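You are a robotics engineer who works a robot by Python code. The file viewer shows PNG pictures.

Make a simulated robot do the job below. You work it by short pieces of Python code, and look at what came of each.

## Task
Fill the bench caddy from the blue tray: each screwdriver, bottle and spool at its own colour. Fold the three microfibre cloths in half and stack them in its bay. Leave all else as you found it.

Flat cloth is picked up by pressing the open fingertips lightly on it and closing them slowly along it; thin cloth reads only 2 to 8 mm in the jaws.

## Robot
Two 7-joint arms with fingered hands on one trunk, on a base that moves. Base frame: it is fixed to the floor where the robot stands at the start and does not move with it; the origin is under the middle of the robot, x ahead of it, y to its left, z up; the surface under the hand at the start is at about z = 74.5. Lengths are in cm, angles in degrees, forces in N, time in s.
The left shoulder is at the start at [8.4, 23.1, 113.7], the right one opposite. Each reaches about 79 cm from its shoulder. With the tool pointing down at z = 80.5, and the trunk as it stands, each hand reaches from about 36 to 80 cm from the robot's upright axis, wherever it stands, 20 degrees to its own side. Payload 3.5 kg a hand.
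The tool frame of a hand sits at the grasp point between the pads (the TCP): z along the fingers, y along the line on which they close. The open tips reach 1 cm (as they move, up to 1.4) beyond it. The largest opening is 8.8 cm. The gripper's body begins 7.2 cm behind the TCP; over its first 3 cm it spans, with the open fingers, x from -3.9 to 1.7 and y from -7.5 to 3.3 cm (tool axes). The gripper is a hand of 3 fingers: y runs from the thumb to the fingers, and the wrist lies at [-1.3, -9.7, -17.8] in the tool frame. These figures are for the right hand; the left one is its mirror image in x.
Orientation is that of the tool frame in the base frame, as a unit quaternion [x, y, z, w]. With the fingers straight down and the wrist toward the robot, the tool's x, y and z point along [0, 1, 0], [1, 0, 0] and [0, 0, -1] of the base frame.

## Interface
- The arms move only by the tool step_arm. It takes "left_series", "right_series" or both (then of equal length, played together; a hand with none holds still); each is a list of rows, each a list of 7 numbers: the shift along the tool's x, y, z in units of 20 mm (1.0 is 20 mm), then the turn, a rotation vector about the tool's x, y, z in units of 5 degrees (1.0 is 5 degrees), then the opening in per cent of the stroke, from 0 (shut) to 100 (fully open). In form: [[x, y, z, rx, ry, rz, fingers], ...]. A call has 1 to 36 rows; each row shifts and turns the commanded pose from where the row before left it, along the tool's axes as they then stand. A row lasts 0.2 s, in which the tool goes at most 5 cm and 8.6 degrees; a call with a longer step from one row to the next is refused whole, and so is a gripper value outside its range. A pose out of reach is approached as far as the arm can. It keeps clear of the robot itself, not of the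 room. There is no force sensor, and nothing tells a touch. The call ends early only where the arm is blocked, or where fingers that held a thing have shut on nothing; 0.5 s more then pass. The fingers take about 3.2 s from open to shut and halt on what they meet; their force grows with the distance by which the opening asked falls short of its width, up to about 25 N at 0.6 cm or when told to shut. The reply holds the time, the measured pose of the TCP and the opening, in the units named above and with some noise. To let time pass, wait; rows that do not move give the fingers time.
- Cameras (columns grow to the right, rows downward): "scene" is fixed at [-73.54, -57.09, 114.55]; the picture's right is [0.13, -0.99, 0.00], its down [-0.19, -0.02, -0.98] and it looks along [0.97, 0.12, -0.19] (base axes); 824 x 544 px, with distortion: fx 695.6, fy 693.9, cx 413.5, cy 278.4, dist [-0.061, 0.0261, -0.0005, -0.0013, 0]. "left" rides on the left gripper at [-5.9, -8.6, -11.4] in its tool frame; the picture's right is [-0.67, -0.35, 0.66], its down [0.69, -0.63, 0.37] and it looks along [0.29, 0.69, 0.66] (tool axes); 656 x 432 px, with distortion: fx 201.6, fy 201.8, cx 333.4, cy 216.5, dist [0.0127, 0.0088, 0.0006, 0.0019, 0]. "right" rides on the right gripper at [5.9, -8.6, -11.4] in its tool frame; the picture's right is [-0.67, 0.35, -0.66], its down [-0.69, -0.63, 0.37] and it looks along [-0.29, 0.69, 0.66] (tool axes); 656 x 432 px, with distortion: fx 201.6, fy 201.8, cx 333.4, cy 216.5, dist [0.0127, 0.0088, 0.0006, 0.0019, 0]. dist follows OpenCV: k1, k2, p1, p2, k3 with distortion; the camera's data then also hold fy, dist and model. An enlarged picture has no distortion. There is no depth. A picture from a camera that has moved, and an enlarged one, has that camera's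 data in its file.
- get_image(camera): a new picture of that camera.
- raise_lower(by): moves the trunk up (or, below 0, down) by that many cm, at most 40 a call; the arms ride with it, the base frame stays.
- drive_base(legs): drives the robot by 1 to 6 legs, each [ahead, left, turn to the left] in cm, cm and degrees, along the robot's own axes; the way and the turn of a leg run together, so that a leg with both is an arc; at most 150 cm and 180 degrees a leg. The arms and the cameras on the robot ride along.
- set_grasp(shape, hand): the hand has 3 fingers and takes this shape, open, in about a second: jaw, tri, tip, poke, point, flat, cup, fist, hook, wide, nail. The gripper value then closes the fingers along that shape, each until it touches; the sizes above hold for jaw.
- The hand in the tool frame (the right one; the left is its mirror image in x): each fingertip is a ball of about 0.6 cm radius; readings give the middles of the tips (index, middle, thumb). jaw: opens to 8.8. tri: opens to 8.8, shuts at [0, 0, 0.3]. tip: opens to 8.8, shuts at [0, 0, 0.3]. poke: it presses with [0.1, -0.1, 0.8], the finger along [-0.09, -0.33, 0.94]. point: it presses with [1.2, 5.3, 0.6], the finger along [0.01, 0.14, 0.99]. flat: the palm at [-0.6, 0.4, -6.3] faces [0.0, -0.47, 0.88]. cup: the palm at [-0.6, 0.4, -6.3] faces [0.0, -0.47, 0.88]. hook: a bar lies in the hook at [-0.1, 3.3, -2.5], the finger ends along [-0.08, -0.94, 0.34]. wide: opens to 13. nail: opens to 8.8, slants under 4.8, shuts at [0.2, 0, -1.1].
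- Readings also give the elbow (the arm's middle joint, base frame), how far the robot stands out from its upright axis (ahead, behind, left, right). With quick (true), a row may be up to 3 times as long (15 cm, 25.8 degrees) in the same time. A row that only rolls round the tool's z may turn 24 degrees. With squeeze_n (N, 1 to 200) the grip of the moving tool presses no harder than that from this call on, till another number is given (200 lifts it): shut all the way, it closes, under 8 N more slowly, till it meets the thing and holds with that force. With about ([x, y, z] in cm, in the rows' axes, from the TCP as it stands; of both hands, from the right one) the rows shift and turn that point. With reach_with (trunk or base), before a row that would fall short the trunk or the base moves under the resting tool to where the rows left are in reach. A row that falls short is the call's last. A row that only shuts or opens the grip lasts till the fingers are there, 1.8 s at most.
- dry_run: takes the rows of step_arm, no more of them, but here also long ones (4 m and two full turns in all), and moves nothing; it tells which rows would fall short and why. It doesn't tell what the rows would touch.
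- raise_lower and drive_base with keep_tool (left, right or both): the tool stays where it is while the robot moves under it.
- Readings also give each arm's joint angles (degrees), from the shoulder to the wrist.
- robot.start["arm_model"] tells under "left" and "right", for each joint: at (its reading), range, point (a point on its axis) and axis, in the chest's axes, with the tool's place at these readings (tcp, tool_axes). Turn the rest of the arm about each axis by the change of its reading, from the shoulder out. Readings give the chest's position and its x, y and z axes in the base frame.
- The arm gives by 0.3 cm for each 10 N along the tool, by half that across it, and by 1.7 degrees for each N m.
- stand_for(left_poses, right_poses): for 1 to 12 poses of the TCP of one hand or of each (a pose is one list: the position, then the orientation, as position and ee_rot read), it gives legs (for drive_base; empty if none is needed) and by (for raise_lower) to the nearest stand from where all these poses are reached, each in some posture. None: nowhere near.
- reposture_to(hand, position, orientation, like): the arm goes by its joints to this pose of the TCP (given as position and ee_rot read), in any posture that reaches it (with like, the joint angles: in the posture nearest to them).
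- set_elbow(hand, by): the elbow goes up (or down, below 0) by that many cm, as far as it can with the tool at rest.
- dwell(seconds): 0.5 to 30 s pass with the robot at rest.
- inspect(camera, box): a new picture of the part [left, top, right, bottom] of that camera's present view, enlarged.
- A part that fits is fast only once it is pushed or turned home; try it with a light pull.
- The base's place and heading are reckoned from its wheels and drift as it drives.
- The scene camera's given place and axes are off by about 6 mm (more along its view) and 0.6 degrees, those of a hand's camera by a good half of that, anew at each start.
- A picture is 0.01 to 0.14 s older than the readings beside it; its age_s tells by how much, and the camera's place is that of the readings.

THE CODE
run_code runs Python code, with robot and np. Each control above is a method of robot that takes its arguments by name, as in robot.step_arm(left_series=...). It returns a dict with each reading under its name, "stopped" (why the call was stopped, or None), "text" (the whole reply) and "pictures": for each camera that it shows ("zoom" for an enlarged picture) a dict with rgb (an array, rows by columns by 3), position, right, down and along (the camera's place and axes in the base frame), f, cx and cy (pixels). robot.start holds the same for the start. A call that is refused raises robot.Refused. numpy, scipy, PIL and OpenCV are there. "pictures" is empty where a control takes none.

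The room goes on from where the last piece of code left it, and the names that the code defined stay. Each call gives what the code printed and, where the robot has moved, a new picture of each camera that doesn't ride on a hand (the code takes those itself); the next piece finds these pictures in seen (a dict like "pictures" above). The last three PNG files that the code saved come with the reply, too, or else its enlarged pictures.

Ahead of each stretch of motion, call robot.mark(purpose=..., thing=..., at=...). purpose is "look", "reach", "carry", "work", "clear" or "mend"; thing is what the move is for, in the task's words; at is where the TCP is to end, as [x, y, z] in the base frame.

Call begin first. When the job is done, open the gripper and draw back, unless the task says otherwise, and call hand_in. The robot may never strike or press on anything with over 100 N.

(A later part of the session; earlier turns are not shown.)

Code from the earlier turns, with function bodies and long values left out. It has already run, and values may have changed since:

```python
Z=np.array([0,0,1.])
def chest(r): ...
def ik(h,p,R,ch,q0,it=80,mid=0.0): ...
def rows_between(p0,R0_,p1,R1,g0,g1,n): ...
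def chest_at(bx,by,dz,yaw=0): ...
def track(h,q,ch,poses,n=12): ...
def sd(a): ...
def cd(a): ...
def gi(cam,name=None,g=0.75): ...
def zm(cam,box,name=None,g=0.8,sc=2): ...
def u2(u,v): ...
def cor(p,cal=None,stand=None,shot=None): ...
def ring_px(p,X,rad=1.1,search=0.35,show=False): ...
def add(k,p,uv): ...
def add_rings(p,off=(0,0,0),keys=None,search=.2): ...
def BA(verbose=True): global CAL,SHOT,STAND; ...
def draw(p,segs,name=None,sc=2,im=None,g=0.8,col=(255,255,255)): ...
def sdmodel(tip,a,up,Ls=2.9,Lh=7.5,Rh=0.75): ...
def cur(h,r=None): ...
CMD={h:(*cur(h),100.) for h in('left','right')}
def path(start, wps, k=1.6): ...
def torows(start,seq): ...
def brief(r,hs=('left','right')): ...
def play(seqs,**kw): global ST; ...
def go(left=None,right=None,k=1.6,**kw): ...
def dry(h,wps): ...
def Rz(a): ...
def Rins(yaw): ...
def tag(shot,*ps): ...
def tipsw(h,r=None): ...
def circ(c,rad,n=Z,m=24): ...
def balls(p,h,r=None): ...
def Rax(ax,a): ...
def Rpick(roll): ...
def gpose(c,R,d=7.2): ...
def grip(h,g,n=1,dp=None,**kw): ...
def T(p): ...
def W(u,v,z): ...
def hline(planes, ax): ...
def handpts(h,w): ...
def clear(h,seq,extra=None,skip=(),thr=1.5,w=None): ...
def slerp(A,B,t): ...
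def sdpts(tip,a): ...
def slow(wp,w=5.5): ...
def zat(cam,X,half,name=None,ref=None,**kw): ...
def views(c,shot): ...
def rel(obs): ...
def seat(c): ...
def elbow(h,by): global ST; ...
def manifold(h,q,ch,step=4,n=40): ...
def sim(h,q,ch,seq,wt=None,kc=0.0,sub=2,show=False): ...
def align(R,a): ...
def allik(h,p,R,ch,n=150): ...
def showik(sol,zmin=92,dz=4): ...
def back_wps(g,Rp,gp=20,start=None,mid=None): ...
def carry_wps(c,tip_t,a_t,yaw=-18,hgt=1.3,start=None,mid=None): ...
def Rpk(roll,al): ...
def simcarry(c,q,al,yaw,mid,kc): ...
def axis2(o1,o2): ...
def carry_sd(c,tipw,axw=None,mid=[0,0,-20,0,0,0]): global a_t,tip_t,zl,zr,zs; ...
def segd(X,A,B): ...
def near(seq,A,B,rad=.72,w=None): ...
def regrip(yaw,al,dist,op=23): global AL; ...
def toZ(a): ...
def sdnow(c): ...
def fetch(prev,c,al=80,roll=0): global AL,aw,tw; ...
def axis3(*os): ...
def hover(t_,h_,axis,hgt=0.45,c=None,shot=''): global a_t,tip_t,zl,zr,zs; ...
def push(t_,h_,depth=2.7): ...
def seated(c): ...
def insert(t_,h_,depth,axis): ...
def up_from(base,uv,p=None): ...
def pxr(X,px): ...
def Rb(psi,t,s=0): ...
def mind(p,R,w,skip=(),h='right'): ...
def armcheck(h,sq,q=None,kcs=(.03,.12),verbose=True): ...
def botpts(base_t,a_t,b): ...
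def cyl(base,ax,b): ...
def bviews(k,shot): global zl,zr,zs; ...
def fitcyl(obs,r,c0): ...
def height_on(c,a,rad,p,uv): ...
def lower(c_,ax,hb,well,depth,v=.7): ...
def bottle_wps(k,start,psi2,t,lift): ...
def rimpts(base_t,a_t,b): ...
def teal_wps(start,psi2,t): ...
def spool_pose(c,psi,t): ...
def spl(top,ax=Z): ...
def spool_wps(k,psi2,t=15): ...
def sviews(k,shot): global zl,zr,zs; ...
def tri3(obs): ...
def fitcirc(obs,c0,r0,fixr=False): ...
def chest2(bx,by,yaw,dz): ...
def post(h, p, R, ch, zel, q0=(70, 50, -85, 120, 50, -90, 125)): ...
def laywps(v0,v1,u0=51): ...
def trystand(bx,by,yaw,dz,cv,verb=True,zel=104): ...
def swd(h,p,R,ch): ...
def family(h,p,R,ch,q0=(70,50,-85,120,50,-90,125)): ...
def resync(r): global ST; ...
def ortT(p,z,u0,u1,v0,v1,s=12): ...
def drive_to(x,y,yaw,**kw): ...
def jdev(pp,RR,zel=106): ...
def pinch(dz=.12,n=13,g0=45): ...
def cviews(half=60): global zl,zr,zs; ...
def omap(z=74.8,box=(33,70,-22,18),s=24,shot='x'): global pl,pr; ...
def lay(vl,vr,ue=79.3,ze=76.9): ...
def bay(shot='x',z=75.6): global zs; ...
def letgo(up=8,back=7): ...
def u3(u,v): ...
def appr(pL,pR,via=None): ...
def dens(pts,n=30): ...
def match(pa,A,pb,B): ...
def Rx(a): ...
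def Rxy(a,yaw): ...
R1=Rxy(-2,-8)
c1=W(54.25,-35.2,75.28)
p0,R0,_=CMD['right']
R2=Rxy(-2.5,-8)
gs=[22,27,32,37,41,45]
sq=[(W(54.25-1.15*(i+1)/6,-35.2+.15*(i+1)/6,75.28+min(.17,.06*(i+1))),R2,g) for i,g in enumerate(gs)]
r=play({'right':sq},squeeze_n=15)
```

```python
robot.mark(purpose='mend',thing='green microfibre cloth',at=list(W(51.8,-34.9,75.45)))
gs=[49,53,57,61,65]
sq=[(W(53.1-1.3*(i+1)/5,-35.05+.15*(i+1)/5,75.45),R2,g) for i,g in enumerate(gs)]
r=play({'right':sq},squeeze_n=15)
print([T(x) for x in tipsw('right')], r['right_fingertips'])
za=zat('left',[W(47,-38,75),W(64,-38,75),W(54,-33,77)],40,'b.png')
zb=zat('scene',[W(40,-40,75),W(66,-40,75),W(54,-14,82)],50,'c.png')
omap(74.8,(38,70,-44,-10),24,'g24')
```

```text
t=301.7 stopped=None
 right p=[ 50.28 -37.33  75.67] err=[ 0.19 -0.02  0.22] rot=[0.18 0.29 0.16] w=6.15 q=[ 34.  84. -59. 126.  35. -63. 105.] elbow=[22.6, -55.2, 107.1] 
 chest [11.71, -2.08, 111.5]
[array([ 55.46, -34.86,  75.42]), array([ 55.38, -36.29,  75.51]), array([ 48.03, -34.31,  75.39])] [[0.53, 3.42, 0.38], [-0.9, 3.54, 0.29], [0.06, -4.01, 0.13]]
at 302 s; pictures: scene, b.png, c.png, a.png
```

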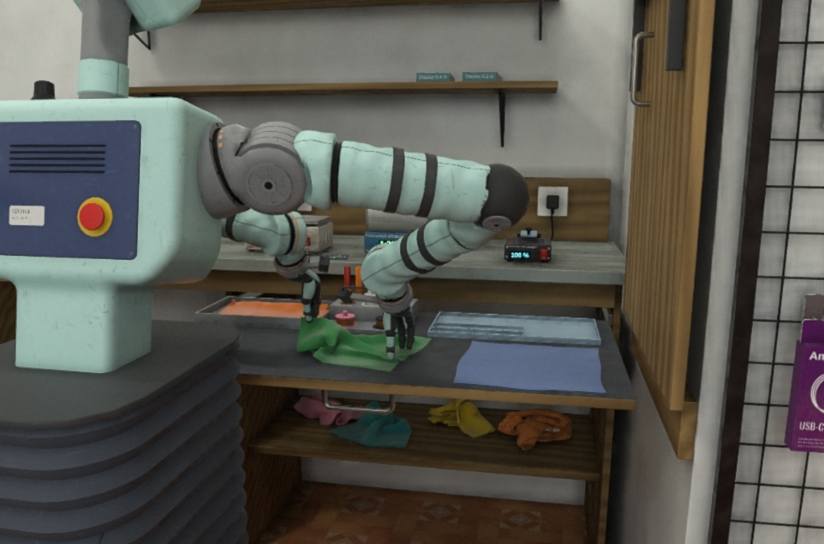

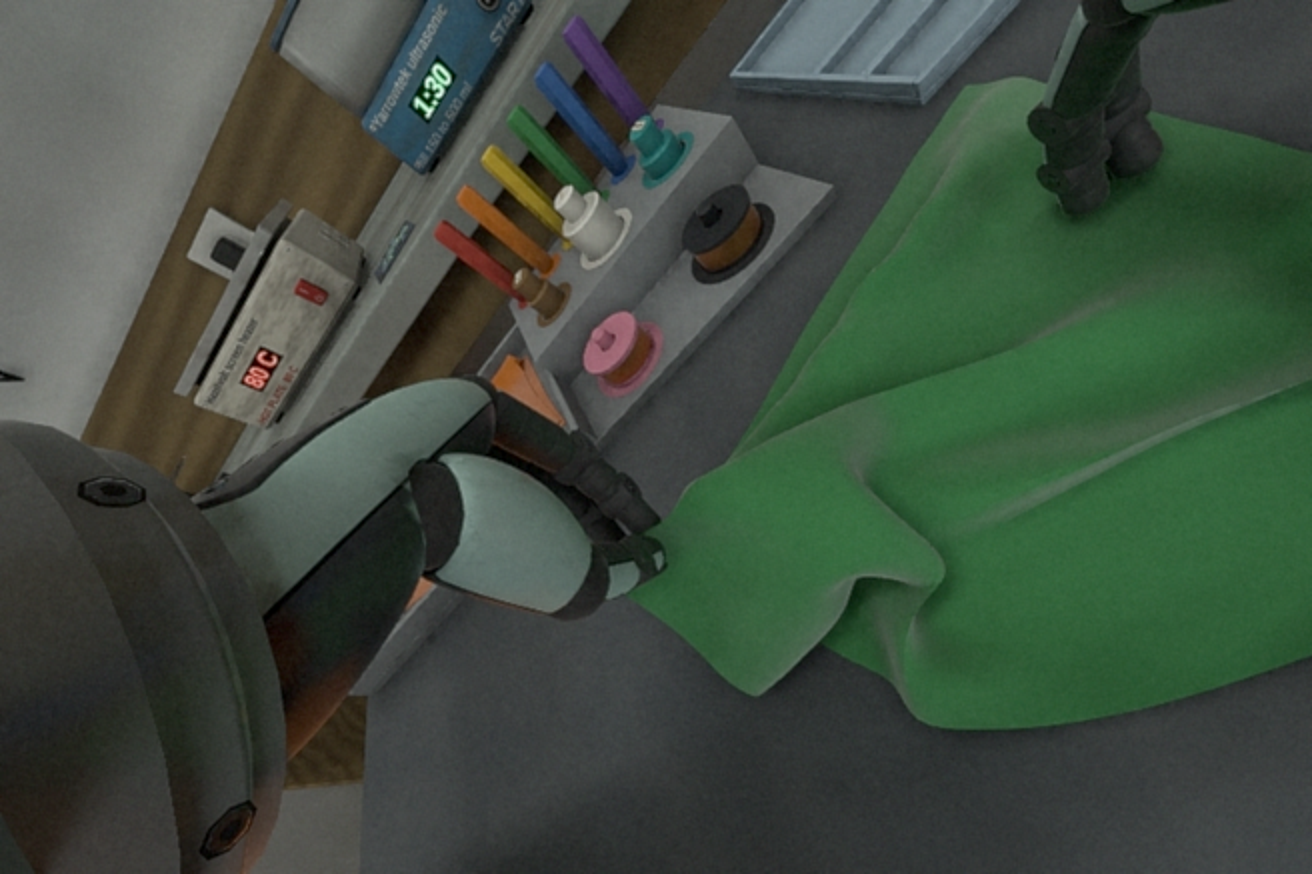

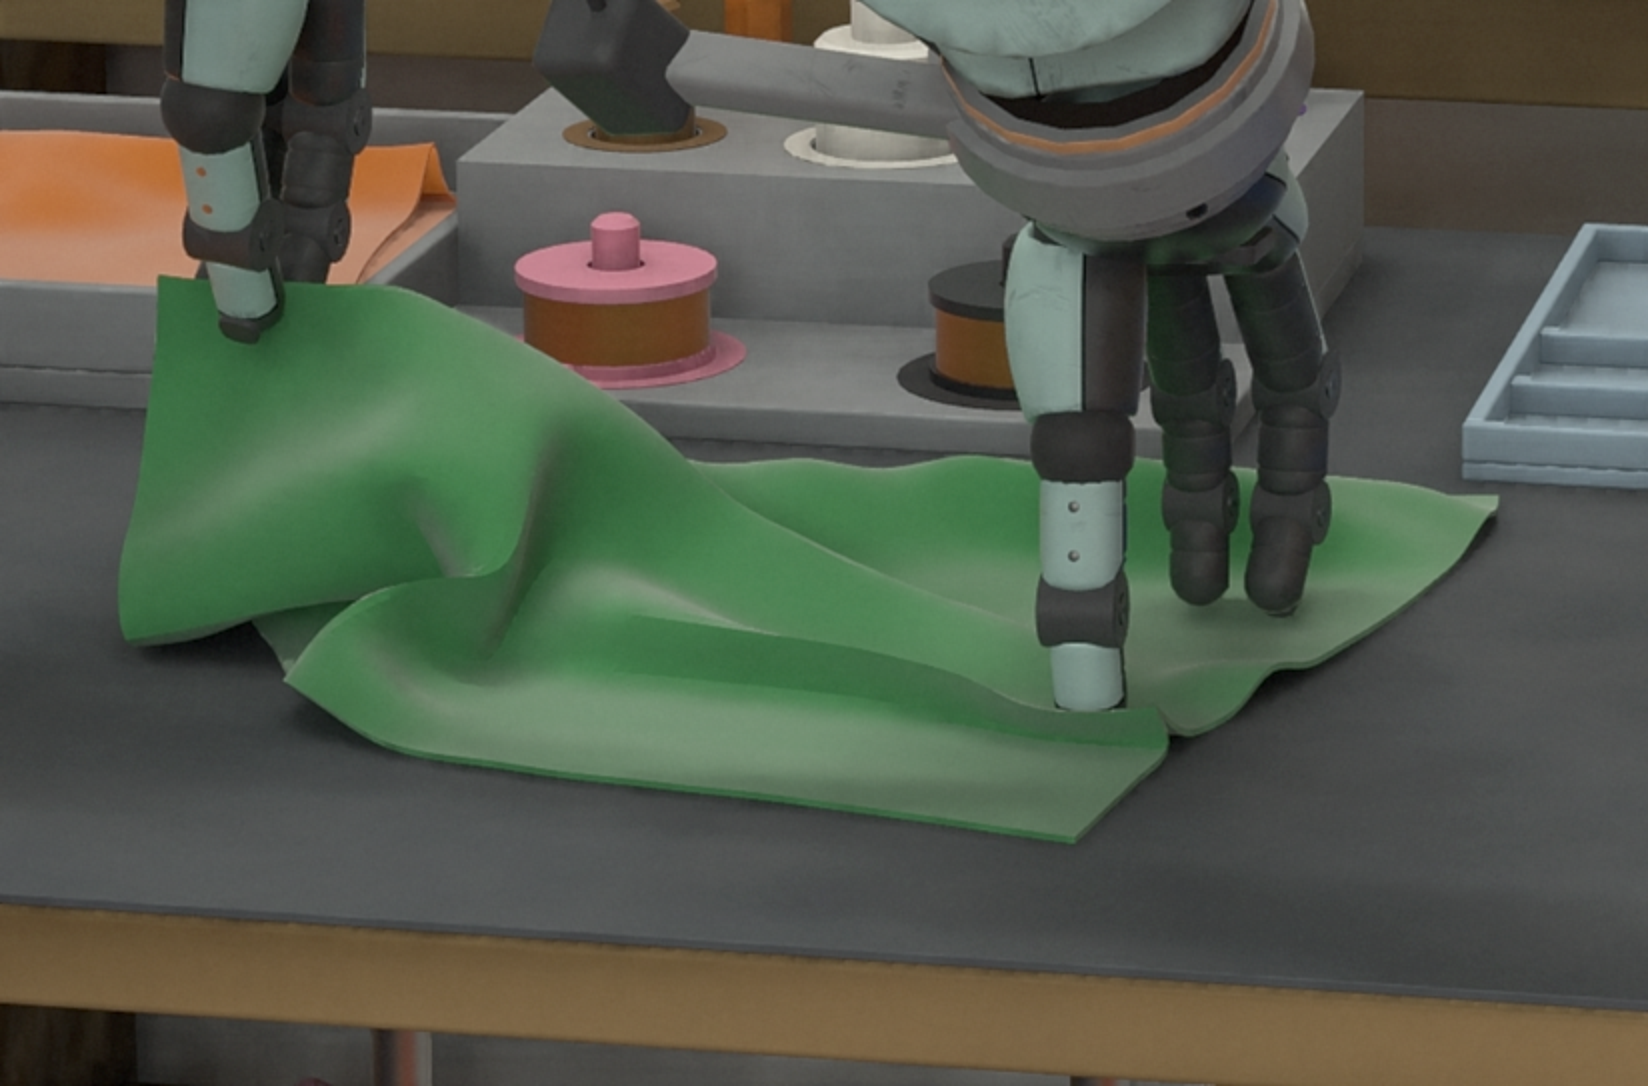

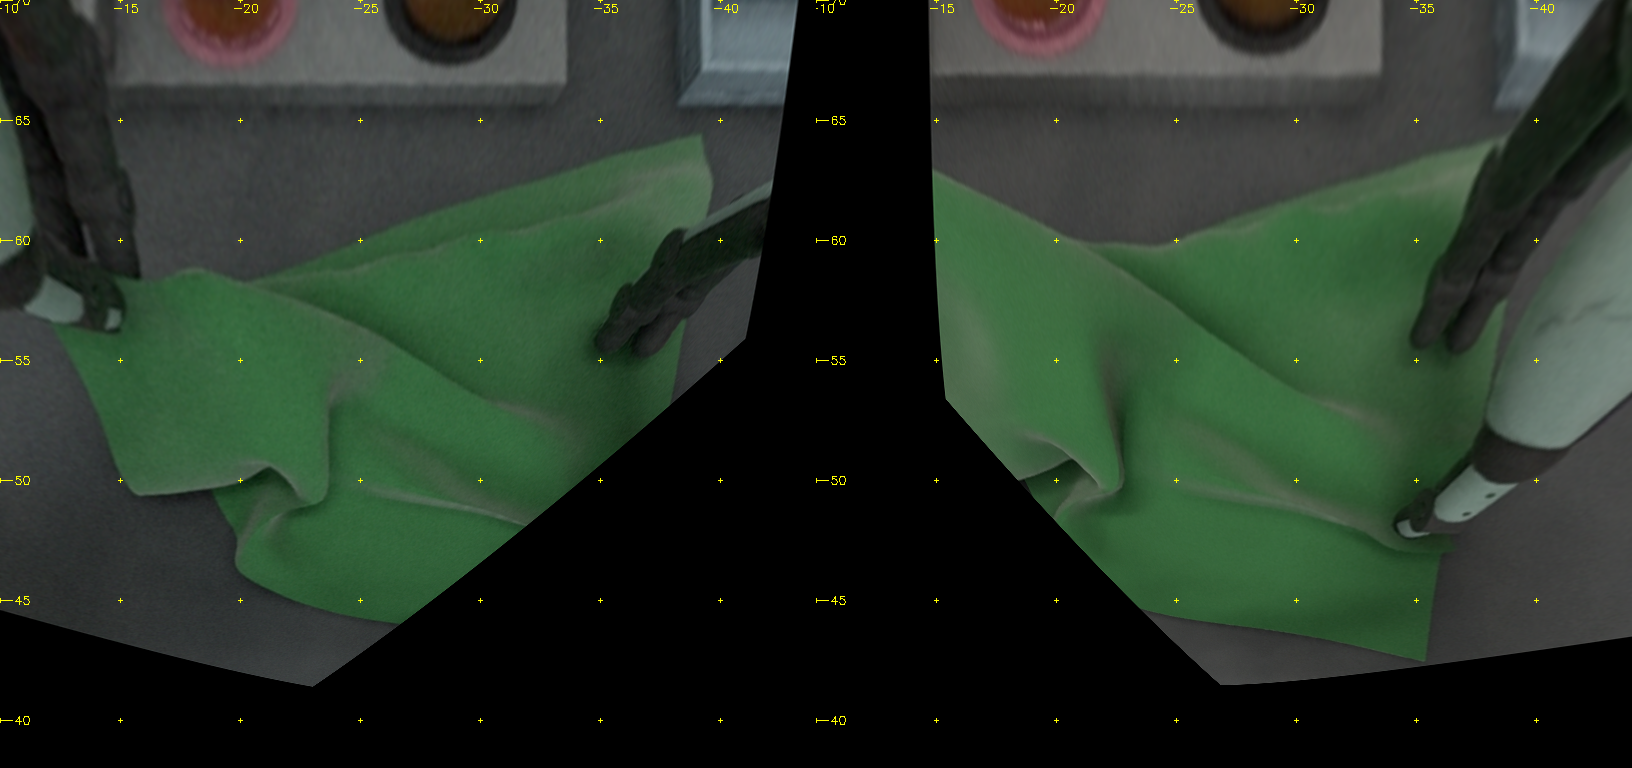

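```python
R3=Rxy(-1.6,-8); c3=W(52.6,-35.25,75.36); d=R3[:,1].copy(); d[2]=0
robot.mark(purpose='reach',thing='green microfibre cloth',at=list(c3+d*.9))
p0,R0,_=CMD['right']
sq=[(p0+Z*.45,R0,65),(p0*.75+c3*.25+Z*.85,R0,60),(p0*.4+c3*.6+Z*.9,R3,54),(c3+Z*.85,R3,48),(c3+Z*.45,R3,48),(c3+Z*.15,R3,48),(c3,R3,48)]
sq+=[(c3+d*.15*(i+1),R3,g) for i,g in enumerate((43,38,33,28))]
r=play({'right':sq},squeeze_n=10)
print([T(x) for x in tipsw('right')], r['right_fingertips'])
za=zat('left',[W(49,-38,75),W(59,-38,75),W(54,-33,77)],40,'b.png')
zb=zat('scene',[W(40,-40,75),W(66,-40,75),W(54,-24,80)],40,'c.png')
omap(74.8,(38,70,-44,-10),24,'g25')
```

```text
t=304.4 stopped=None
 right p=[ 51.39 -37.71  75.65] err=[-0.08  0.1   0.29] rot=[0.17 0.28 0.16] w=3.47 q=[ 36.  83. -59. 123.  38. -62. 102.] elbow=[23.2, -55.0, 106.9] 
 chest [11.56, -2.04, 111.5]
[array([ 54.77, -34.93,  75.41]), array([ 55.02, -36.37,  75.38]), array([ 50.29, -34.85,  75.44])] [[0.53, 1.59, 0.28], [-0.86, 2.04, 0.31], [0.0, -2.85, 0.15]]
at 305 s; pictures: scene, b.png, c.png, a.png
```

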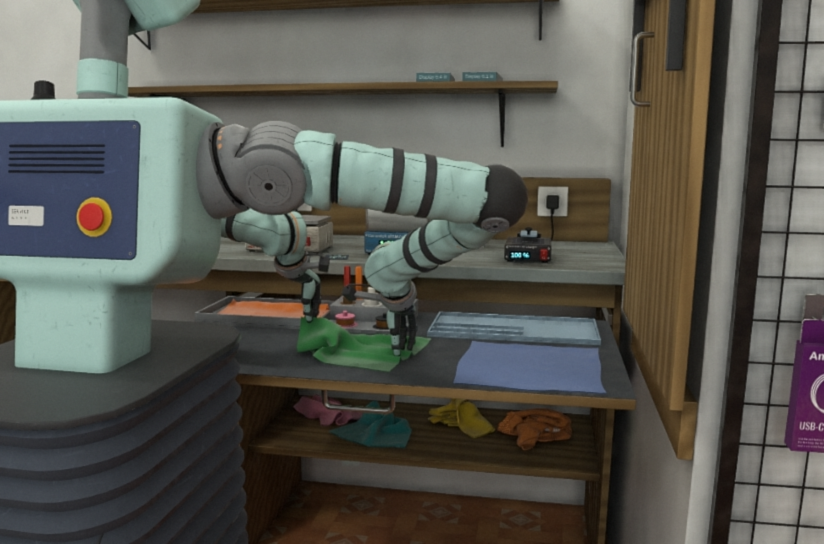

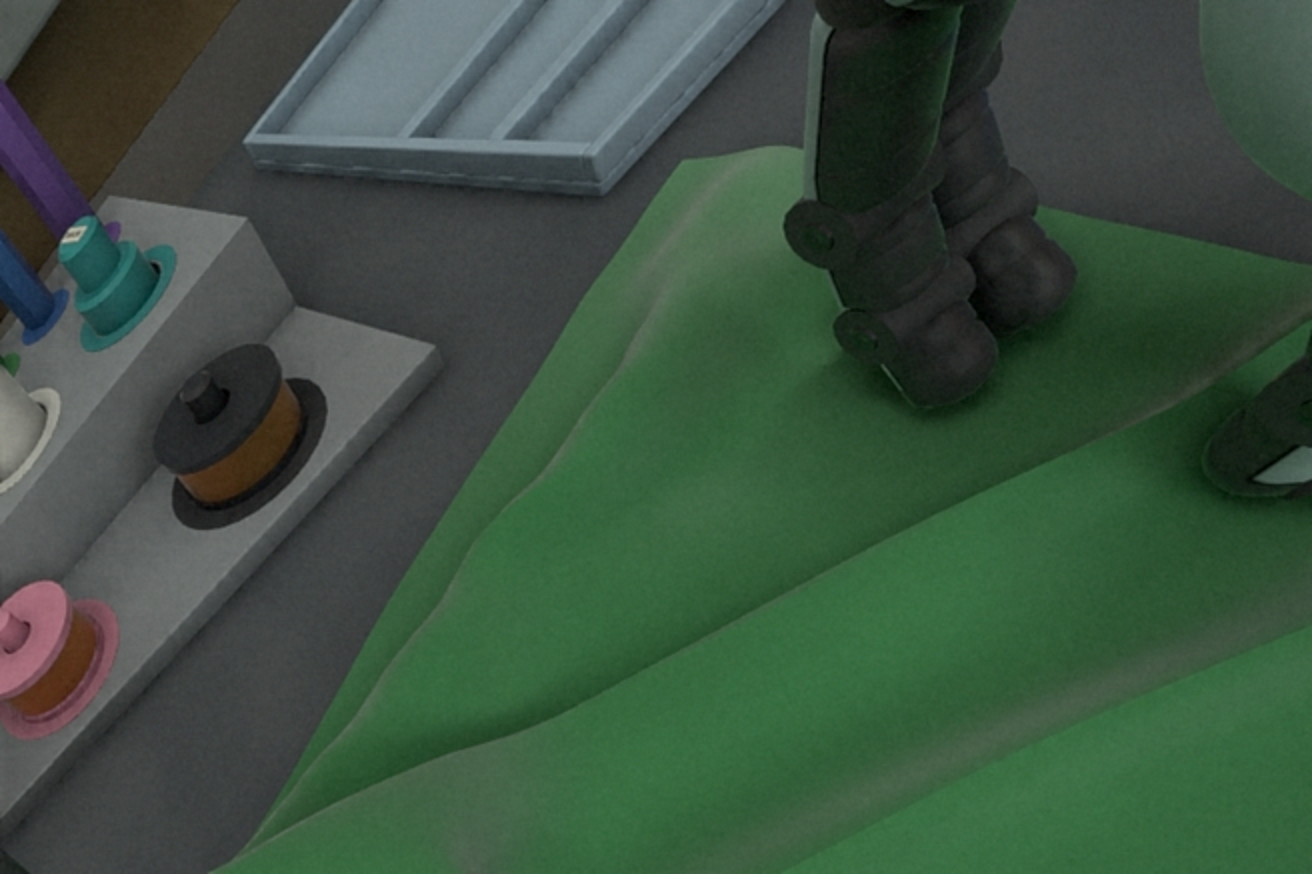

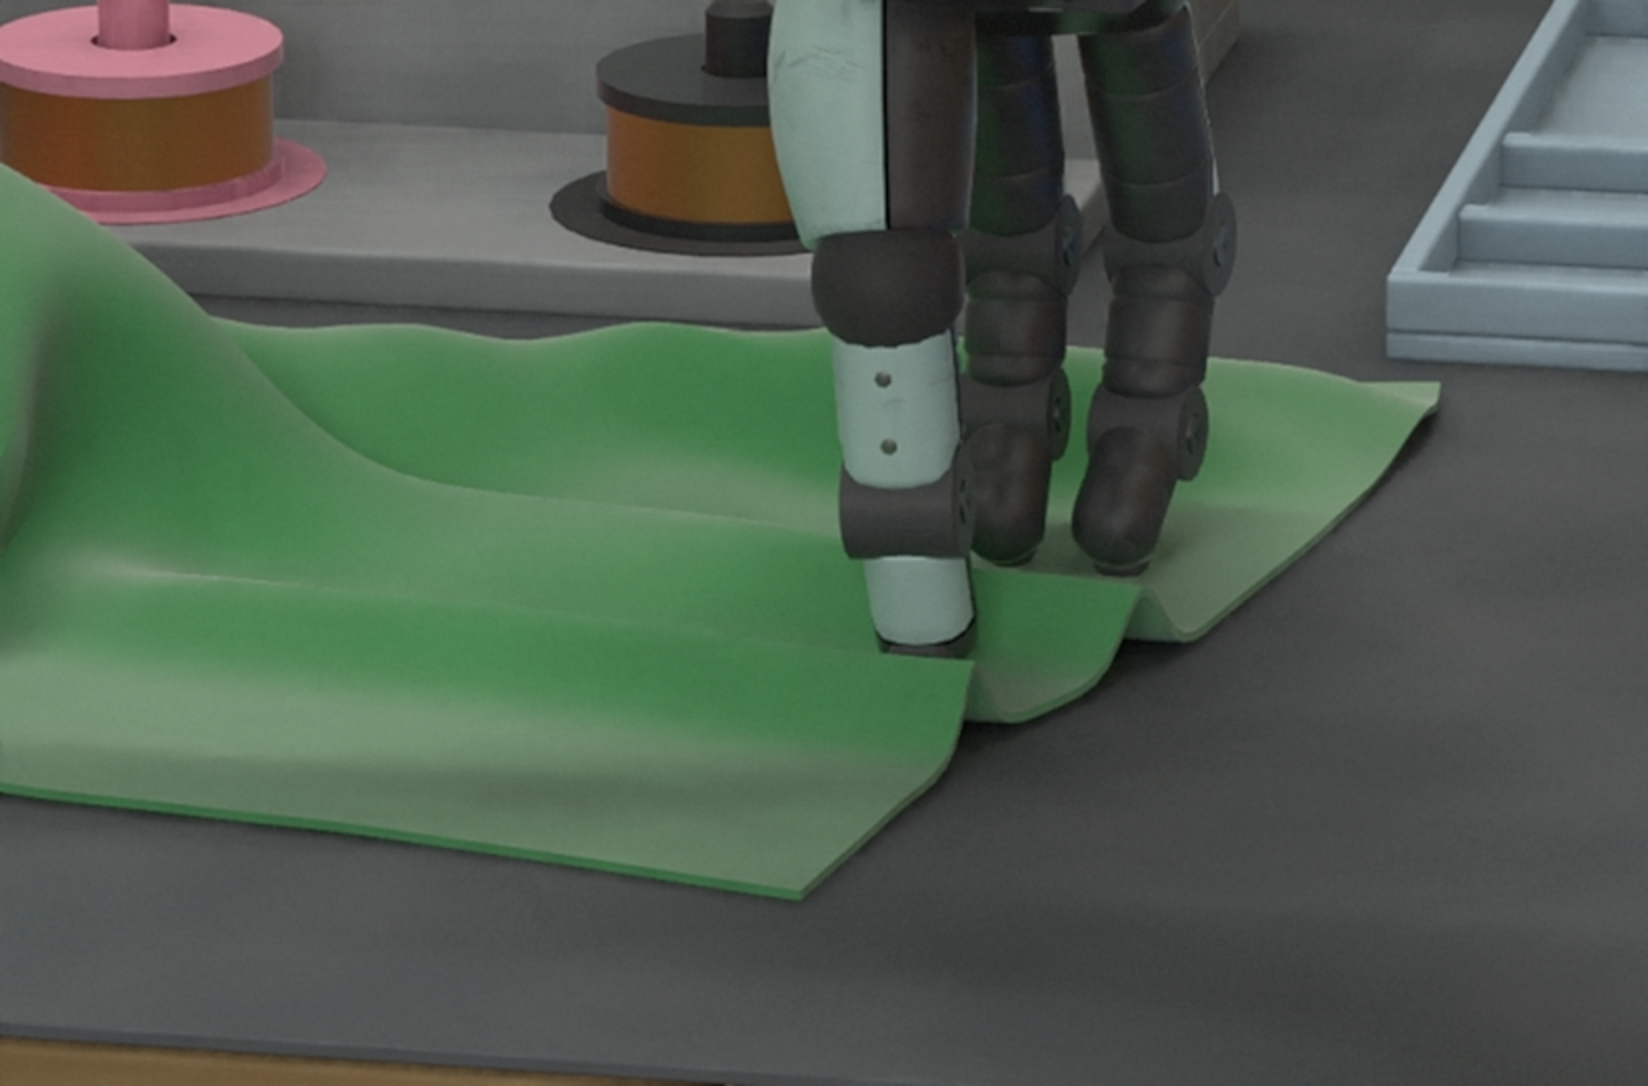

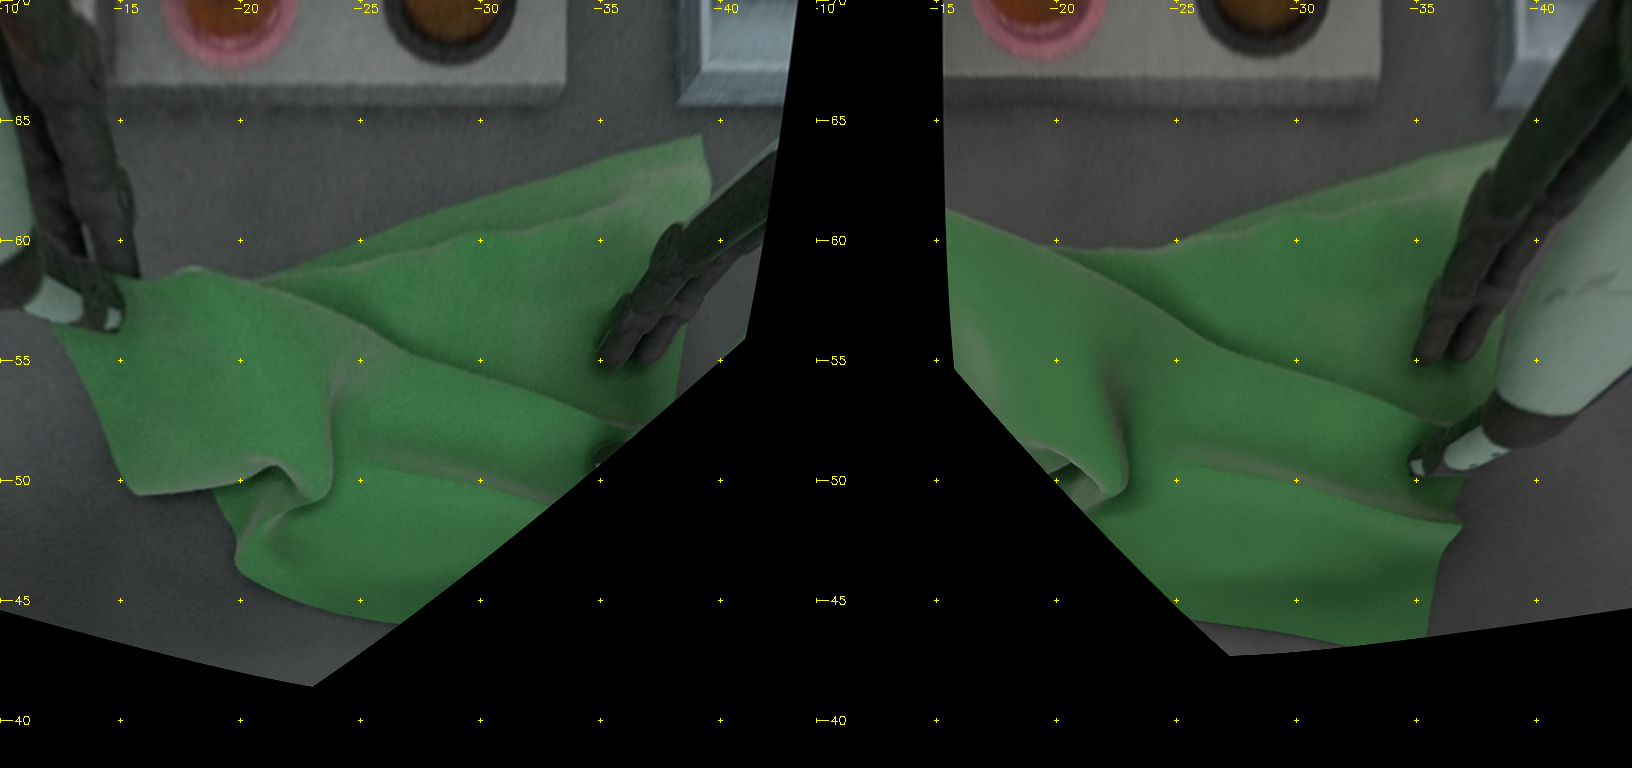

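```python
R4=Rxy(-2.0,-8)
sq=[(c3+d*.72+Z*.09,R4,28),(c3+d*.85+Z*.1,R4,24),(c3+d*1.0+Z*.1,R4,20),(c3+d*1.0+Z*.1,R4,20)]
r=play({'right':sq},squeeze_n=12)
print([T(x) for x in tipsw('right')], r['right_fingertips'])
za=zat('left',[W(49,-38,75),W(59,-38,75),W(54,-33,77)],40,'b.png')
zb=zat('scene',[W(40,-40,75),W(66,-40,75),W(54,-24,80)],40,'c.png')
omap(74.8,(38,70,-44,-10),24,'g26')
```

```text
t=306.0 stopped=None
 right p=[ 51.97 -37.9   75.54] err=[ 0.11 -0.02  0.08] rot=[ 0.04  0.21 -0.  ] w=1.73 q=[ 36.  83. -59. 123.  38. -62. 102.] elbow=[23.3, -54.9, 106.7] 
 chest [11.72, -2.13, 111.5]
[array([ 54.91, -35.09,  75.27]), array([ 54.89, -36.44,  75.4 ]), array([ 52.73, -35.26,  75.45])] [[0.48, 1.14, 0.31], [-0.86, 1.32, 0.18], [0.01, -0.99, 0.06]]
at 307 s; pictures: scene, b.png, c.png, a.png
```

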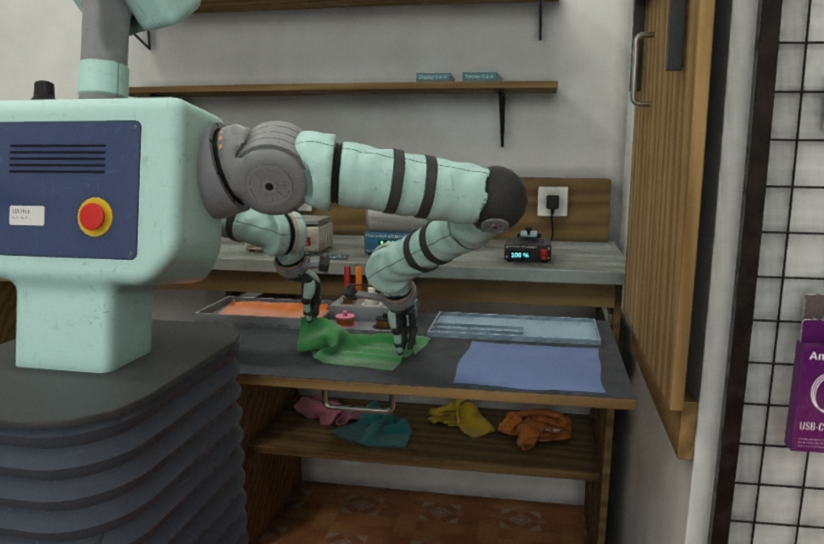

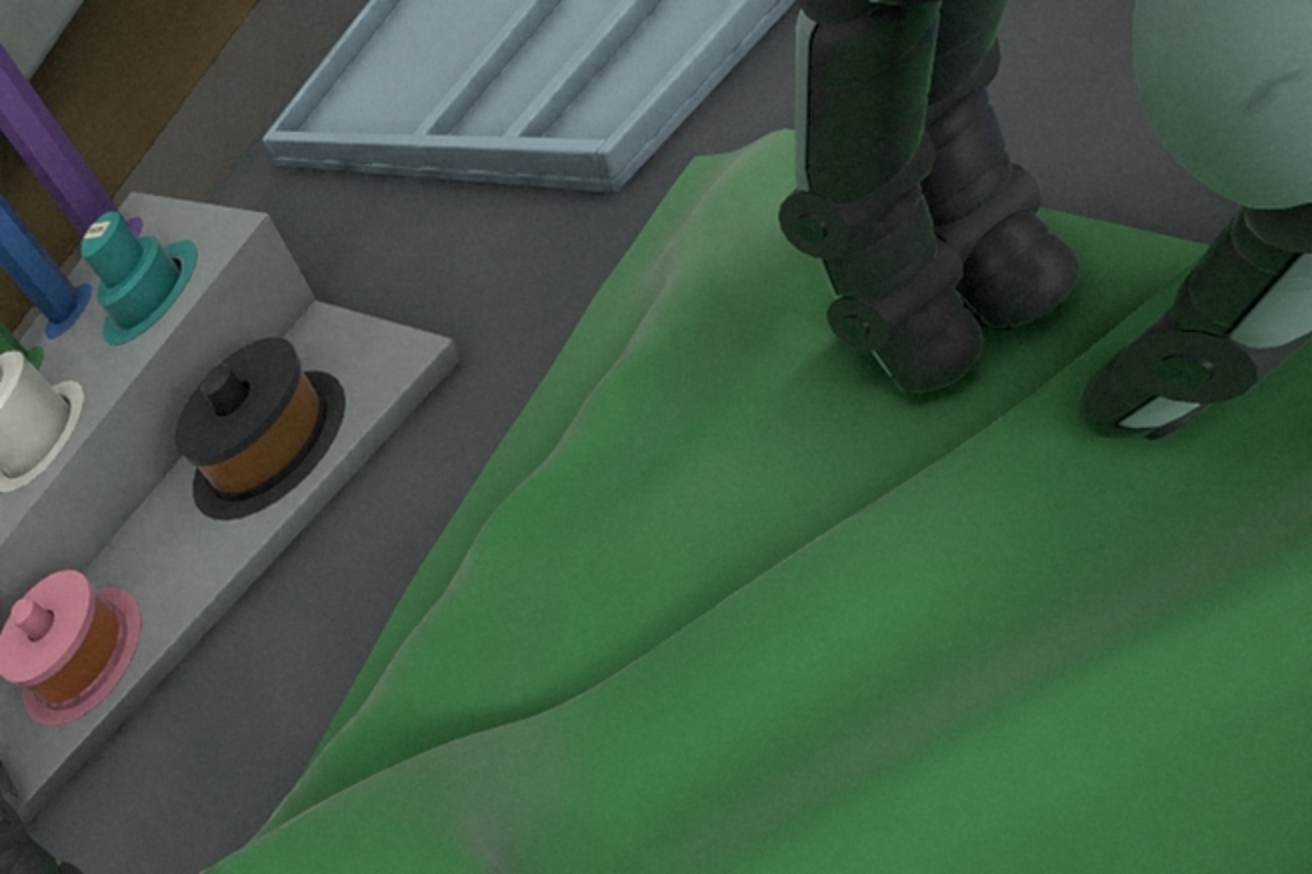

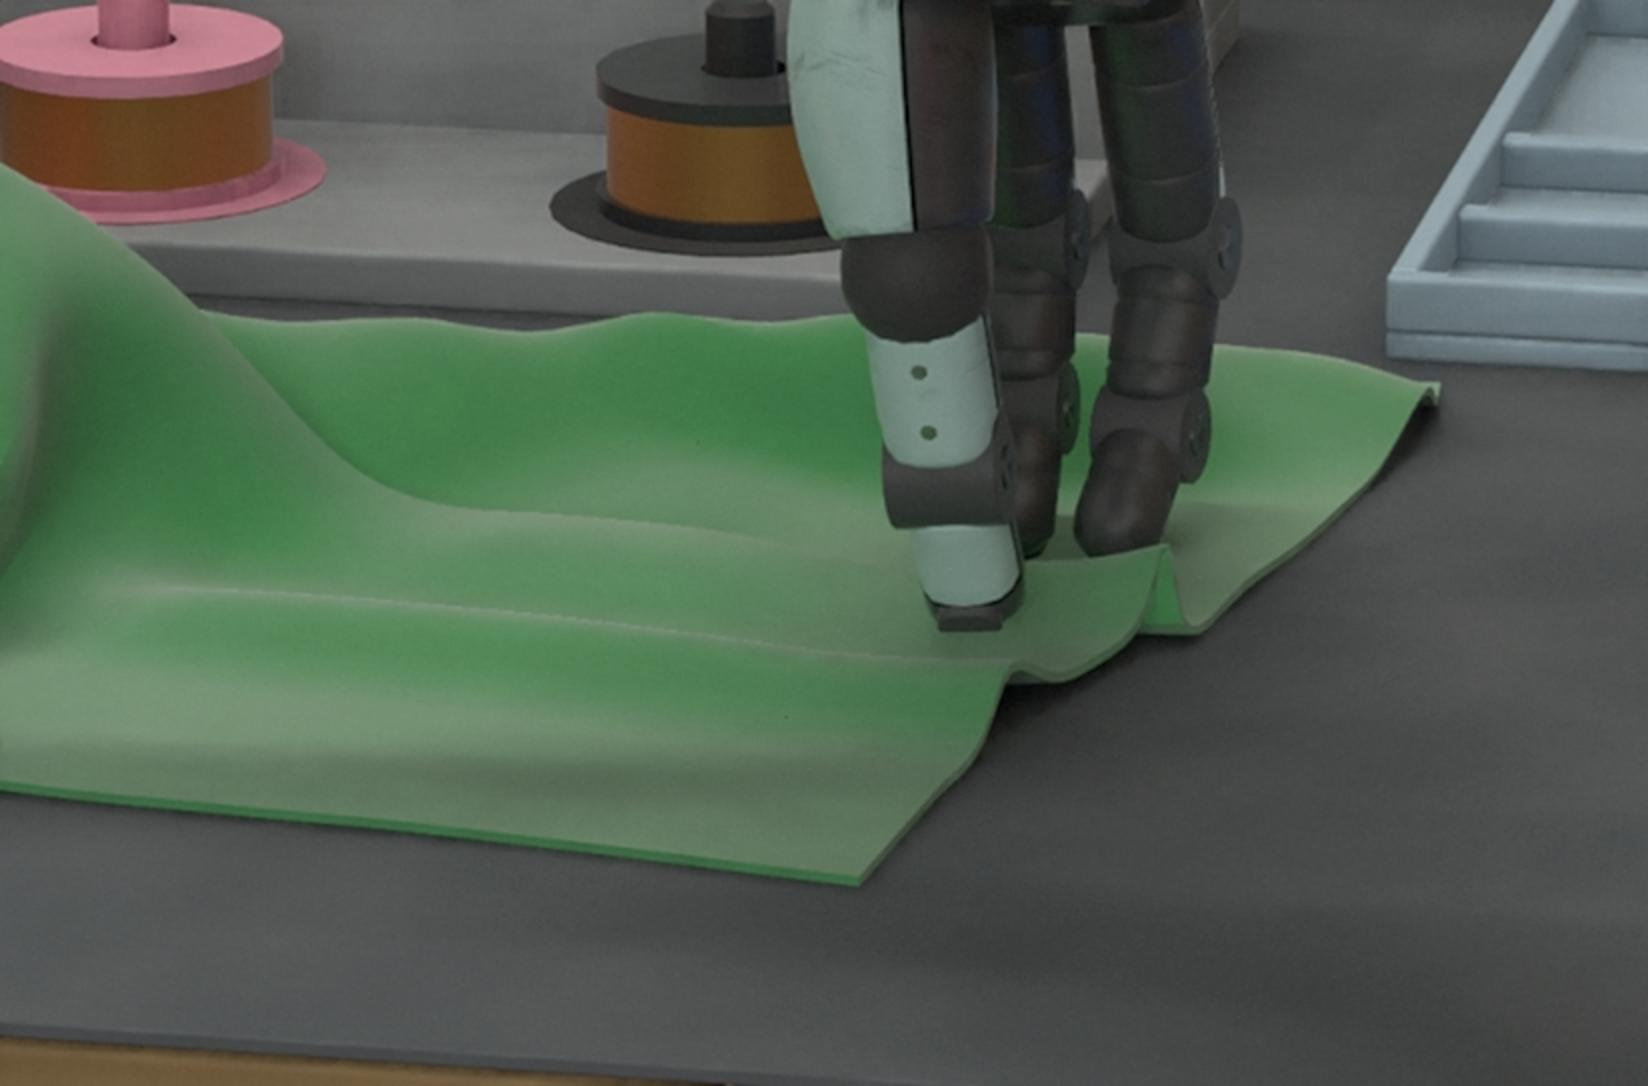

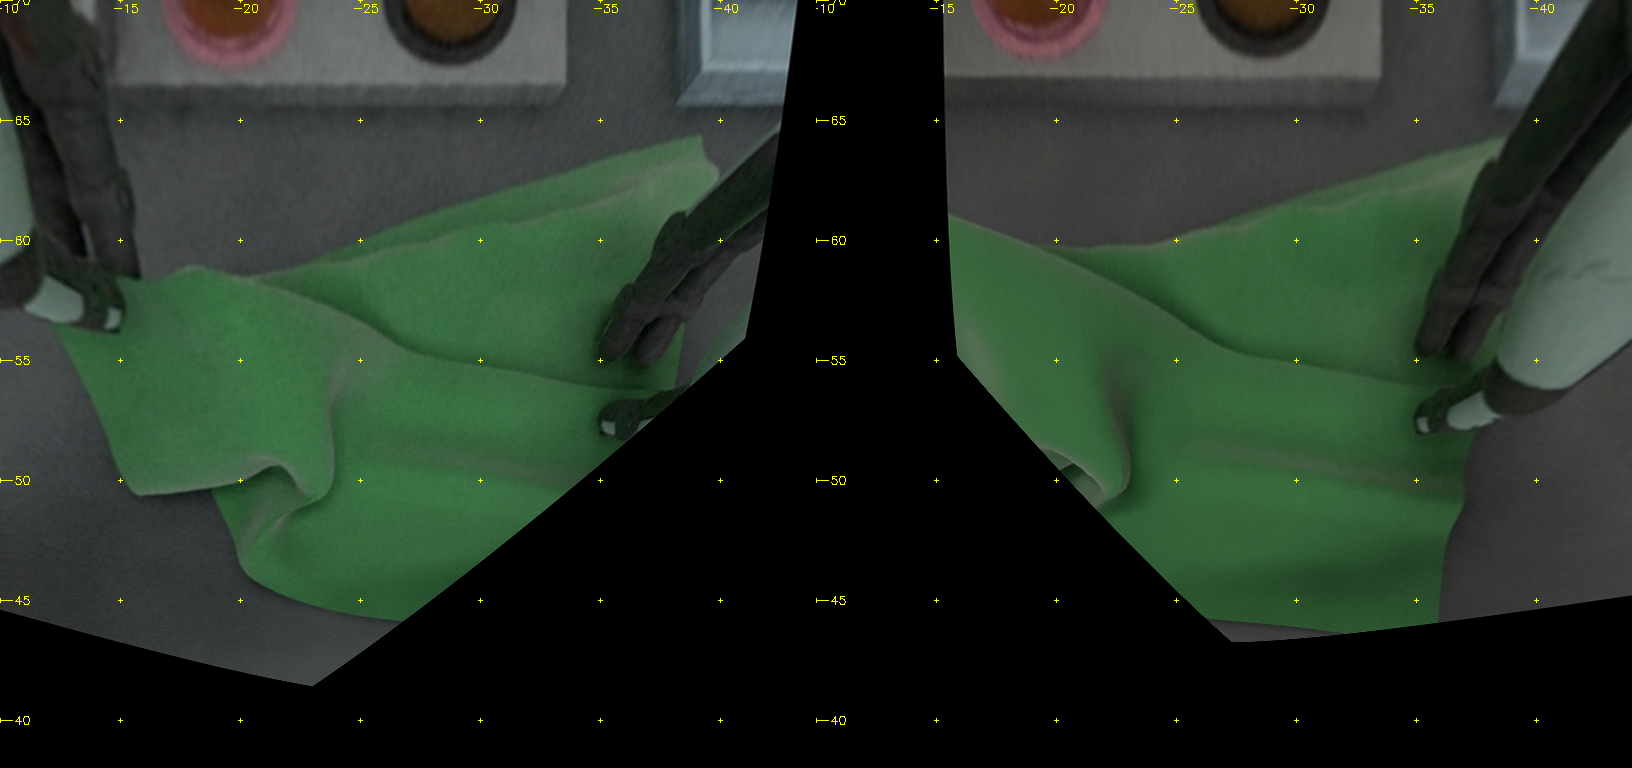

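```python
robot.mark(purpose='mend',thing='green microfibre cloth',at=list(W(51.6,-34.9,75.45)))
p0,R0,_=CMD['right']; a=W(53.25,-35.1,75.45)
sq=[(p0+Z*.5,R0,20),(p0+Z*1.05,R0,25),(p0*.7+a*.3+Z*1.2,R2,31),(p0*.4+a*.6+Z*1.15,R2,37),(a+Z*.95,R2,43),(a+Z*.5,R2,45),(a+Z*.15,R2,45),(a,R2,45)]
gs=[49,53,57,61,65,69]
sq+=[(W(53.25-1.7*(i+1)/6,-35.1+.2*(i+1)/6,75.45),R2,g) for i,g in enumerate(gs)]
r=play({'right':sq},squeeze_n=15)
print([T(x) for x in tipsw('right')], r['right_fingertips'])
za=zat('right',[W(47,-38,75),W(58,-38,75),W(54,-28,77)],40,'b.png')
zb=zat('scene',[W(40,-40,75),W(66,-40,75),W(54,-24,80)],40,'c.png')
omap(74.8,(38,70,-44,-10),24,'g27')
```

```text
STOPPED time: 307.4
left_position: [52.61, -19.53, 80.52]
left_ee_rot: [0.725, 0.688, 0.001, -0.001]
left_width: 0.71
left_shape: jaw
left_fingertips: [[-0.46, 0.93, 0.25], [0.94, 0.99, 0.2], [-0.13, -0.31, 0.09]]
left_joint angles: [90.0, 3.1, -85.2, 83.1, 73.3, -105.1, 136.7]
left_elbow: [45.71, 10.3, 104.6]
right_position: [52.06, -37.9, 75.75]
right_ee_rot: [0.77, 0.638, 0.01, 0.012]
right_width: 1.8
right_shape: jaw
right_fingertips: [[0.52, 1.51, 0.29], [-0.98, 1.48, 0.45], [-0.1, -1.95, 0.33]]
right_joint angles: [36.2, 83.2, -58.8, 122.6, 38.1, -61.6, 101.5]
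right_elbow: [23.3, -54.9, 106.8]
right joints allow a turn about the tool's z of: [40.0, -40.0]
trunk travel left (down, up): [-19.4, 26.1]
robot x, y, heading: [9.01, -1.89, -2.5]
stands out: [49.0, 26.0, 31.0, 59.0]
chest position: [11.72, -2.13, 111.49]
chest axes: [[0.9823, -0.044, -0.1824], [0.0451, 0.999, 0.0019], [0.1821, -0.0101, 0.9832]]
stopped in row 1 (right hand): the held thing left the tool; the commanded pose is now the measured one
t=307.4 stopped=stopped in row 1 (right hand): the held thing left the tool; the commanded pose is now the measured one
 right p=[ 52.06 -37.9   75.75] err=[0. 0. 0.] rot=[0. 0. 0.] w=1.80 q=[ 36.  83. -59. 123.  38. -62. 102.] elbow=[23.3, -54.9, 106.8] 
 chest [11.72, -2.13, 111.49]
[array([ 55.37, -35.09,  75.51]), array([ 55.13, -36.58,  75.35]), array([ 51.86, -35.23,  75.36])] [[0.52, 1.51, 0.29], [-0.98, 1.48, 0.45], [-0.1, -1.95, 0.33]]
at 307 s; pictures: scene, b.png, c.png, a.png
```

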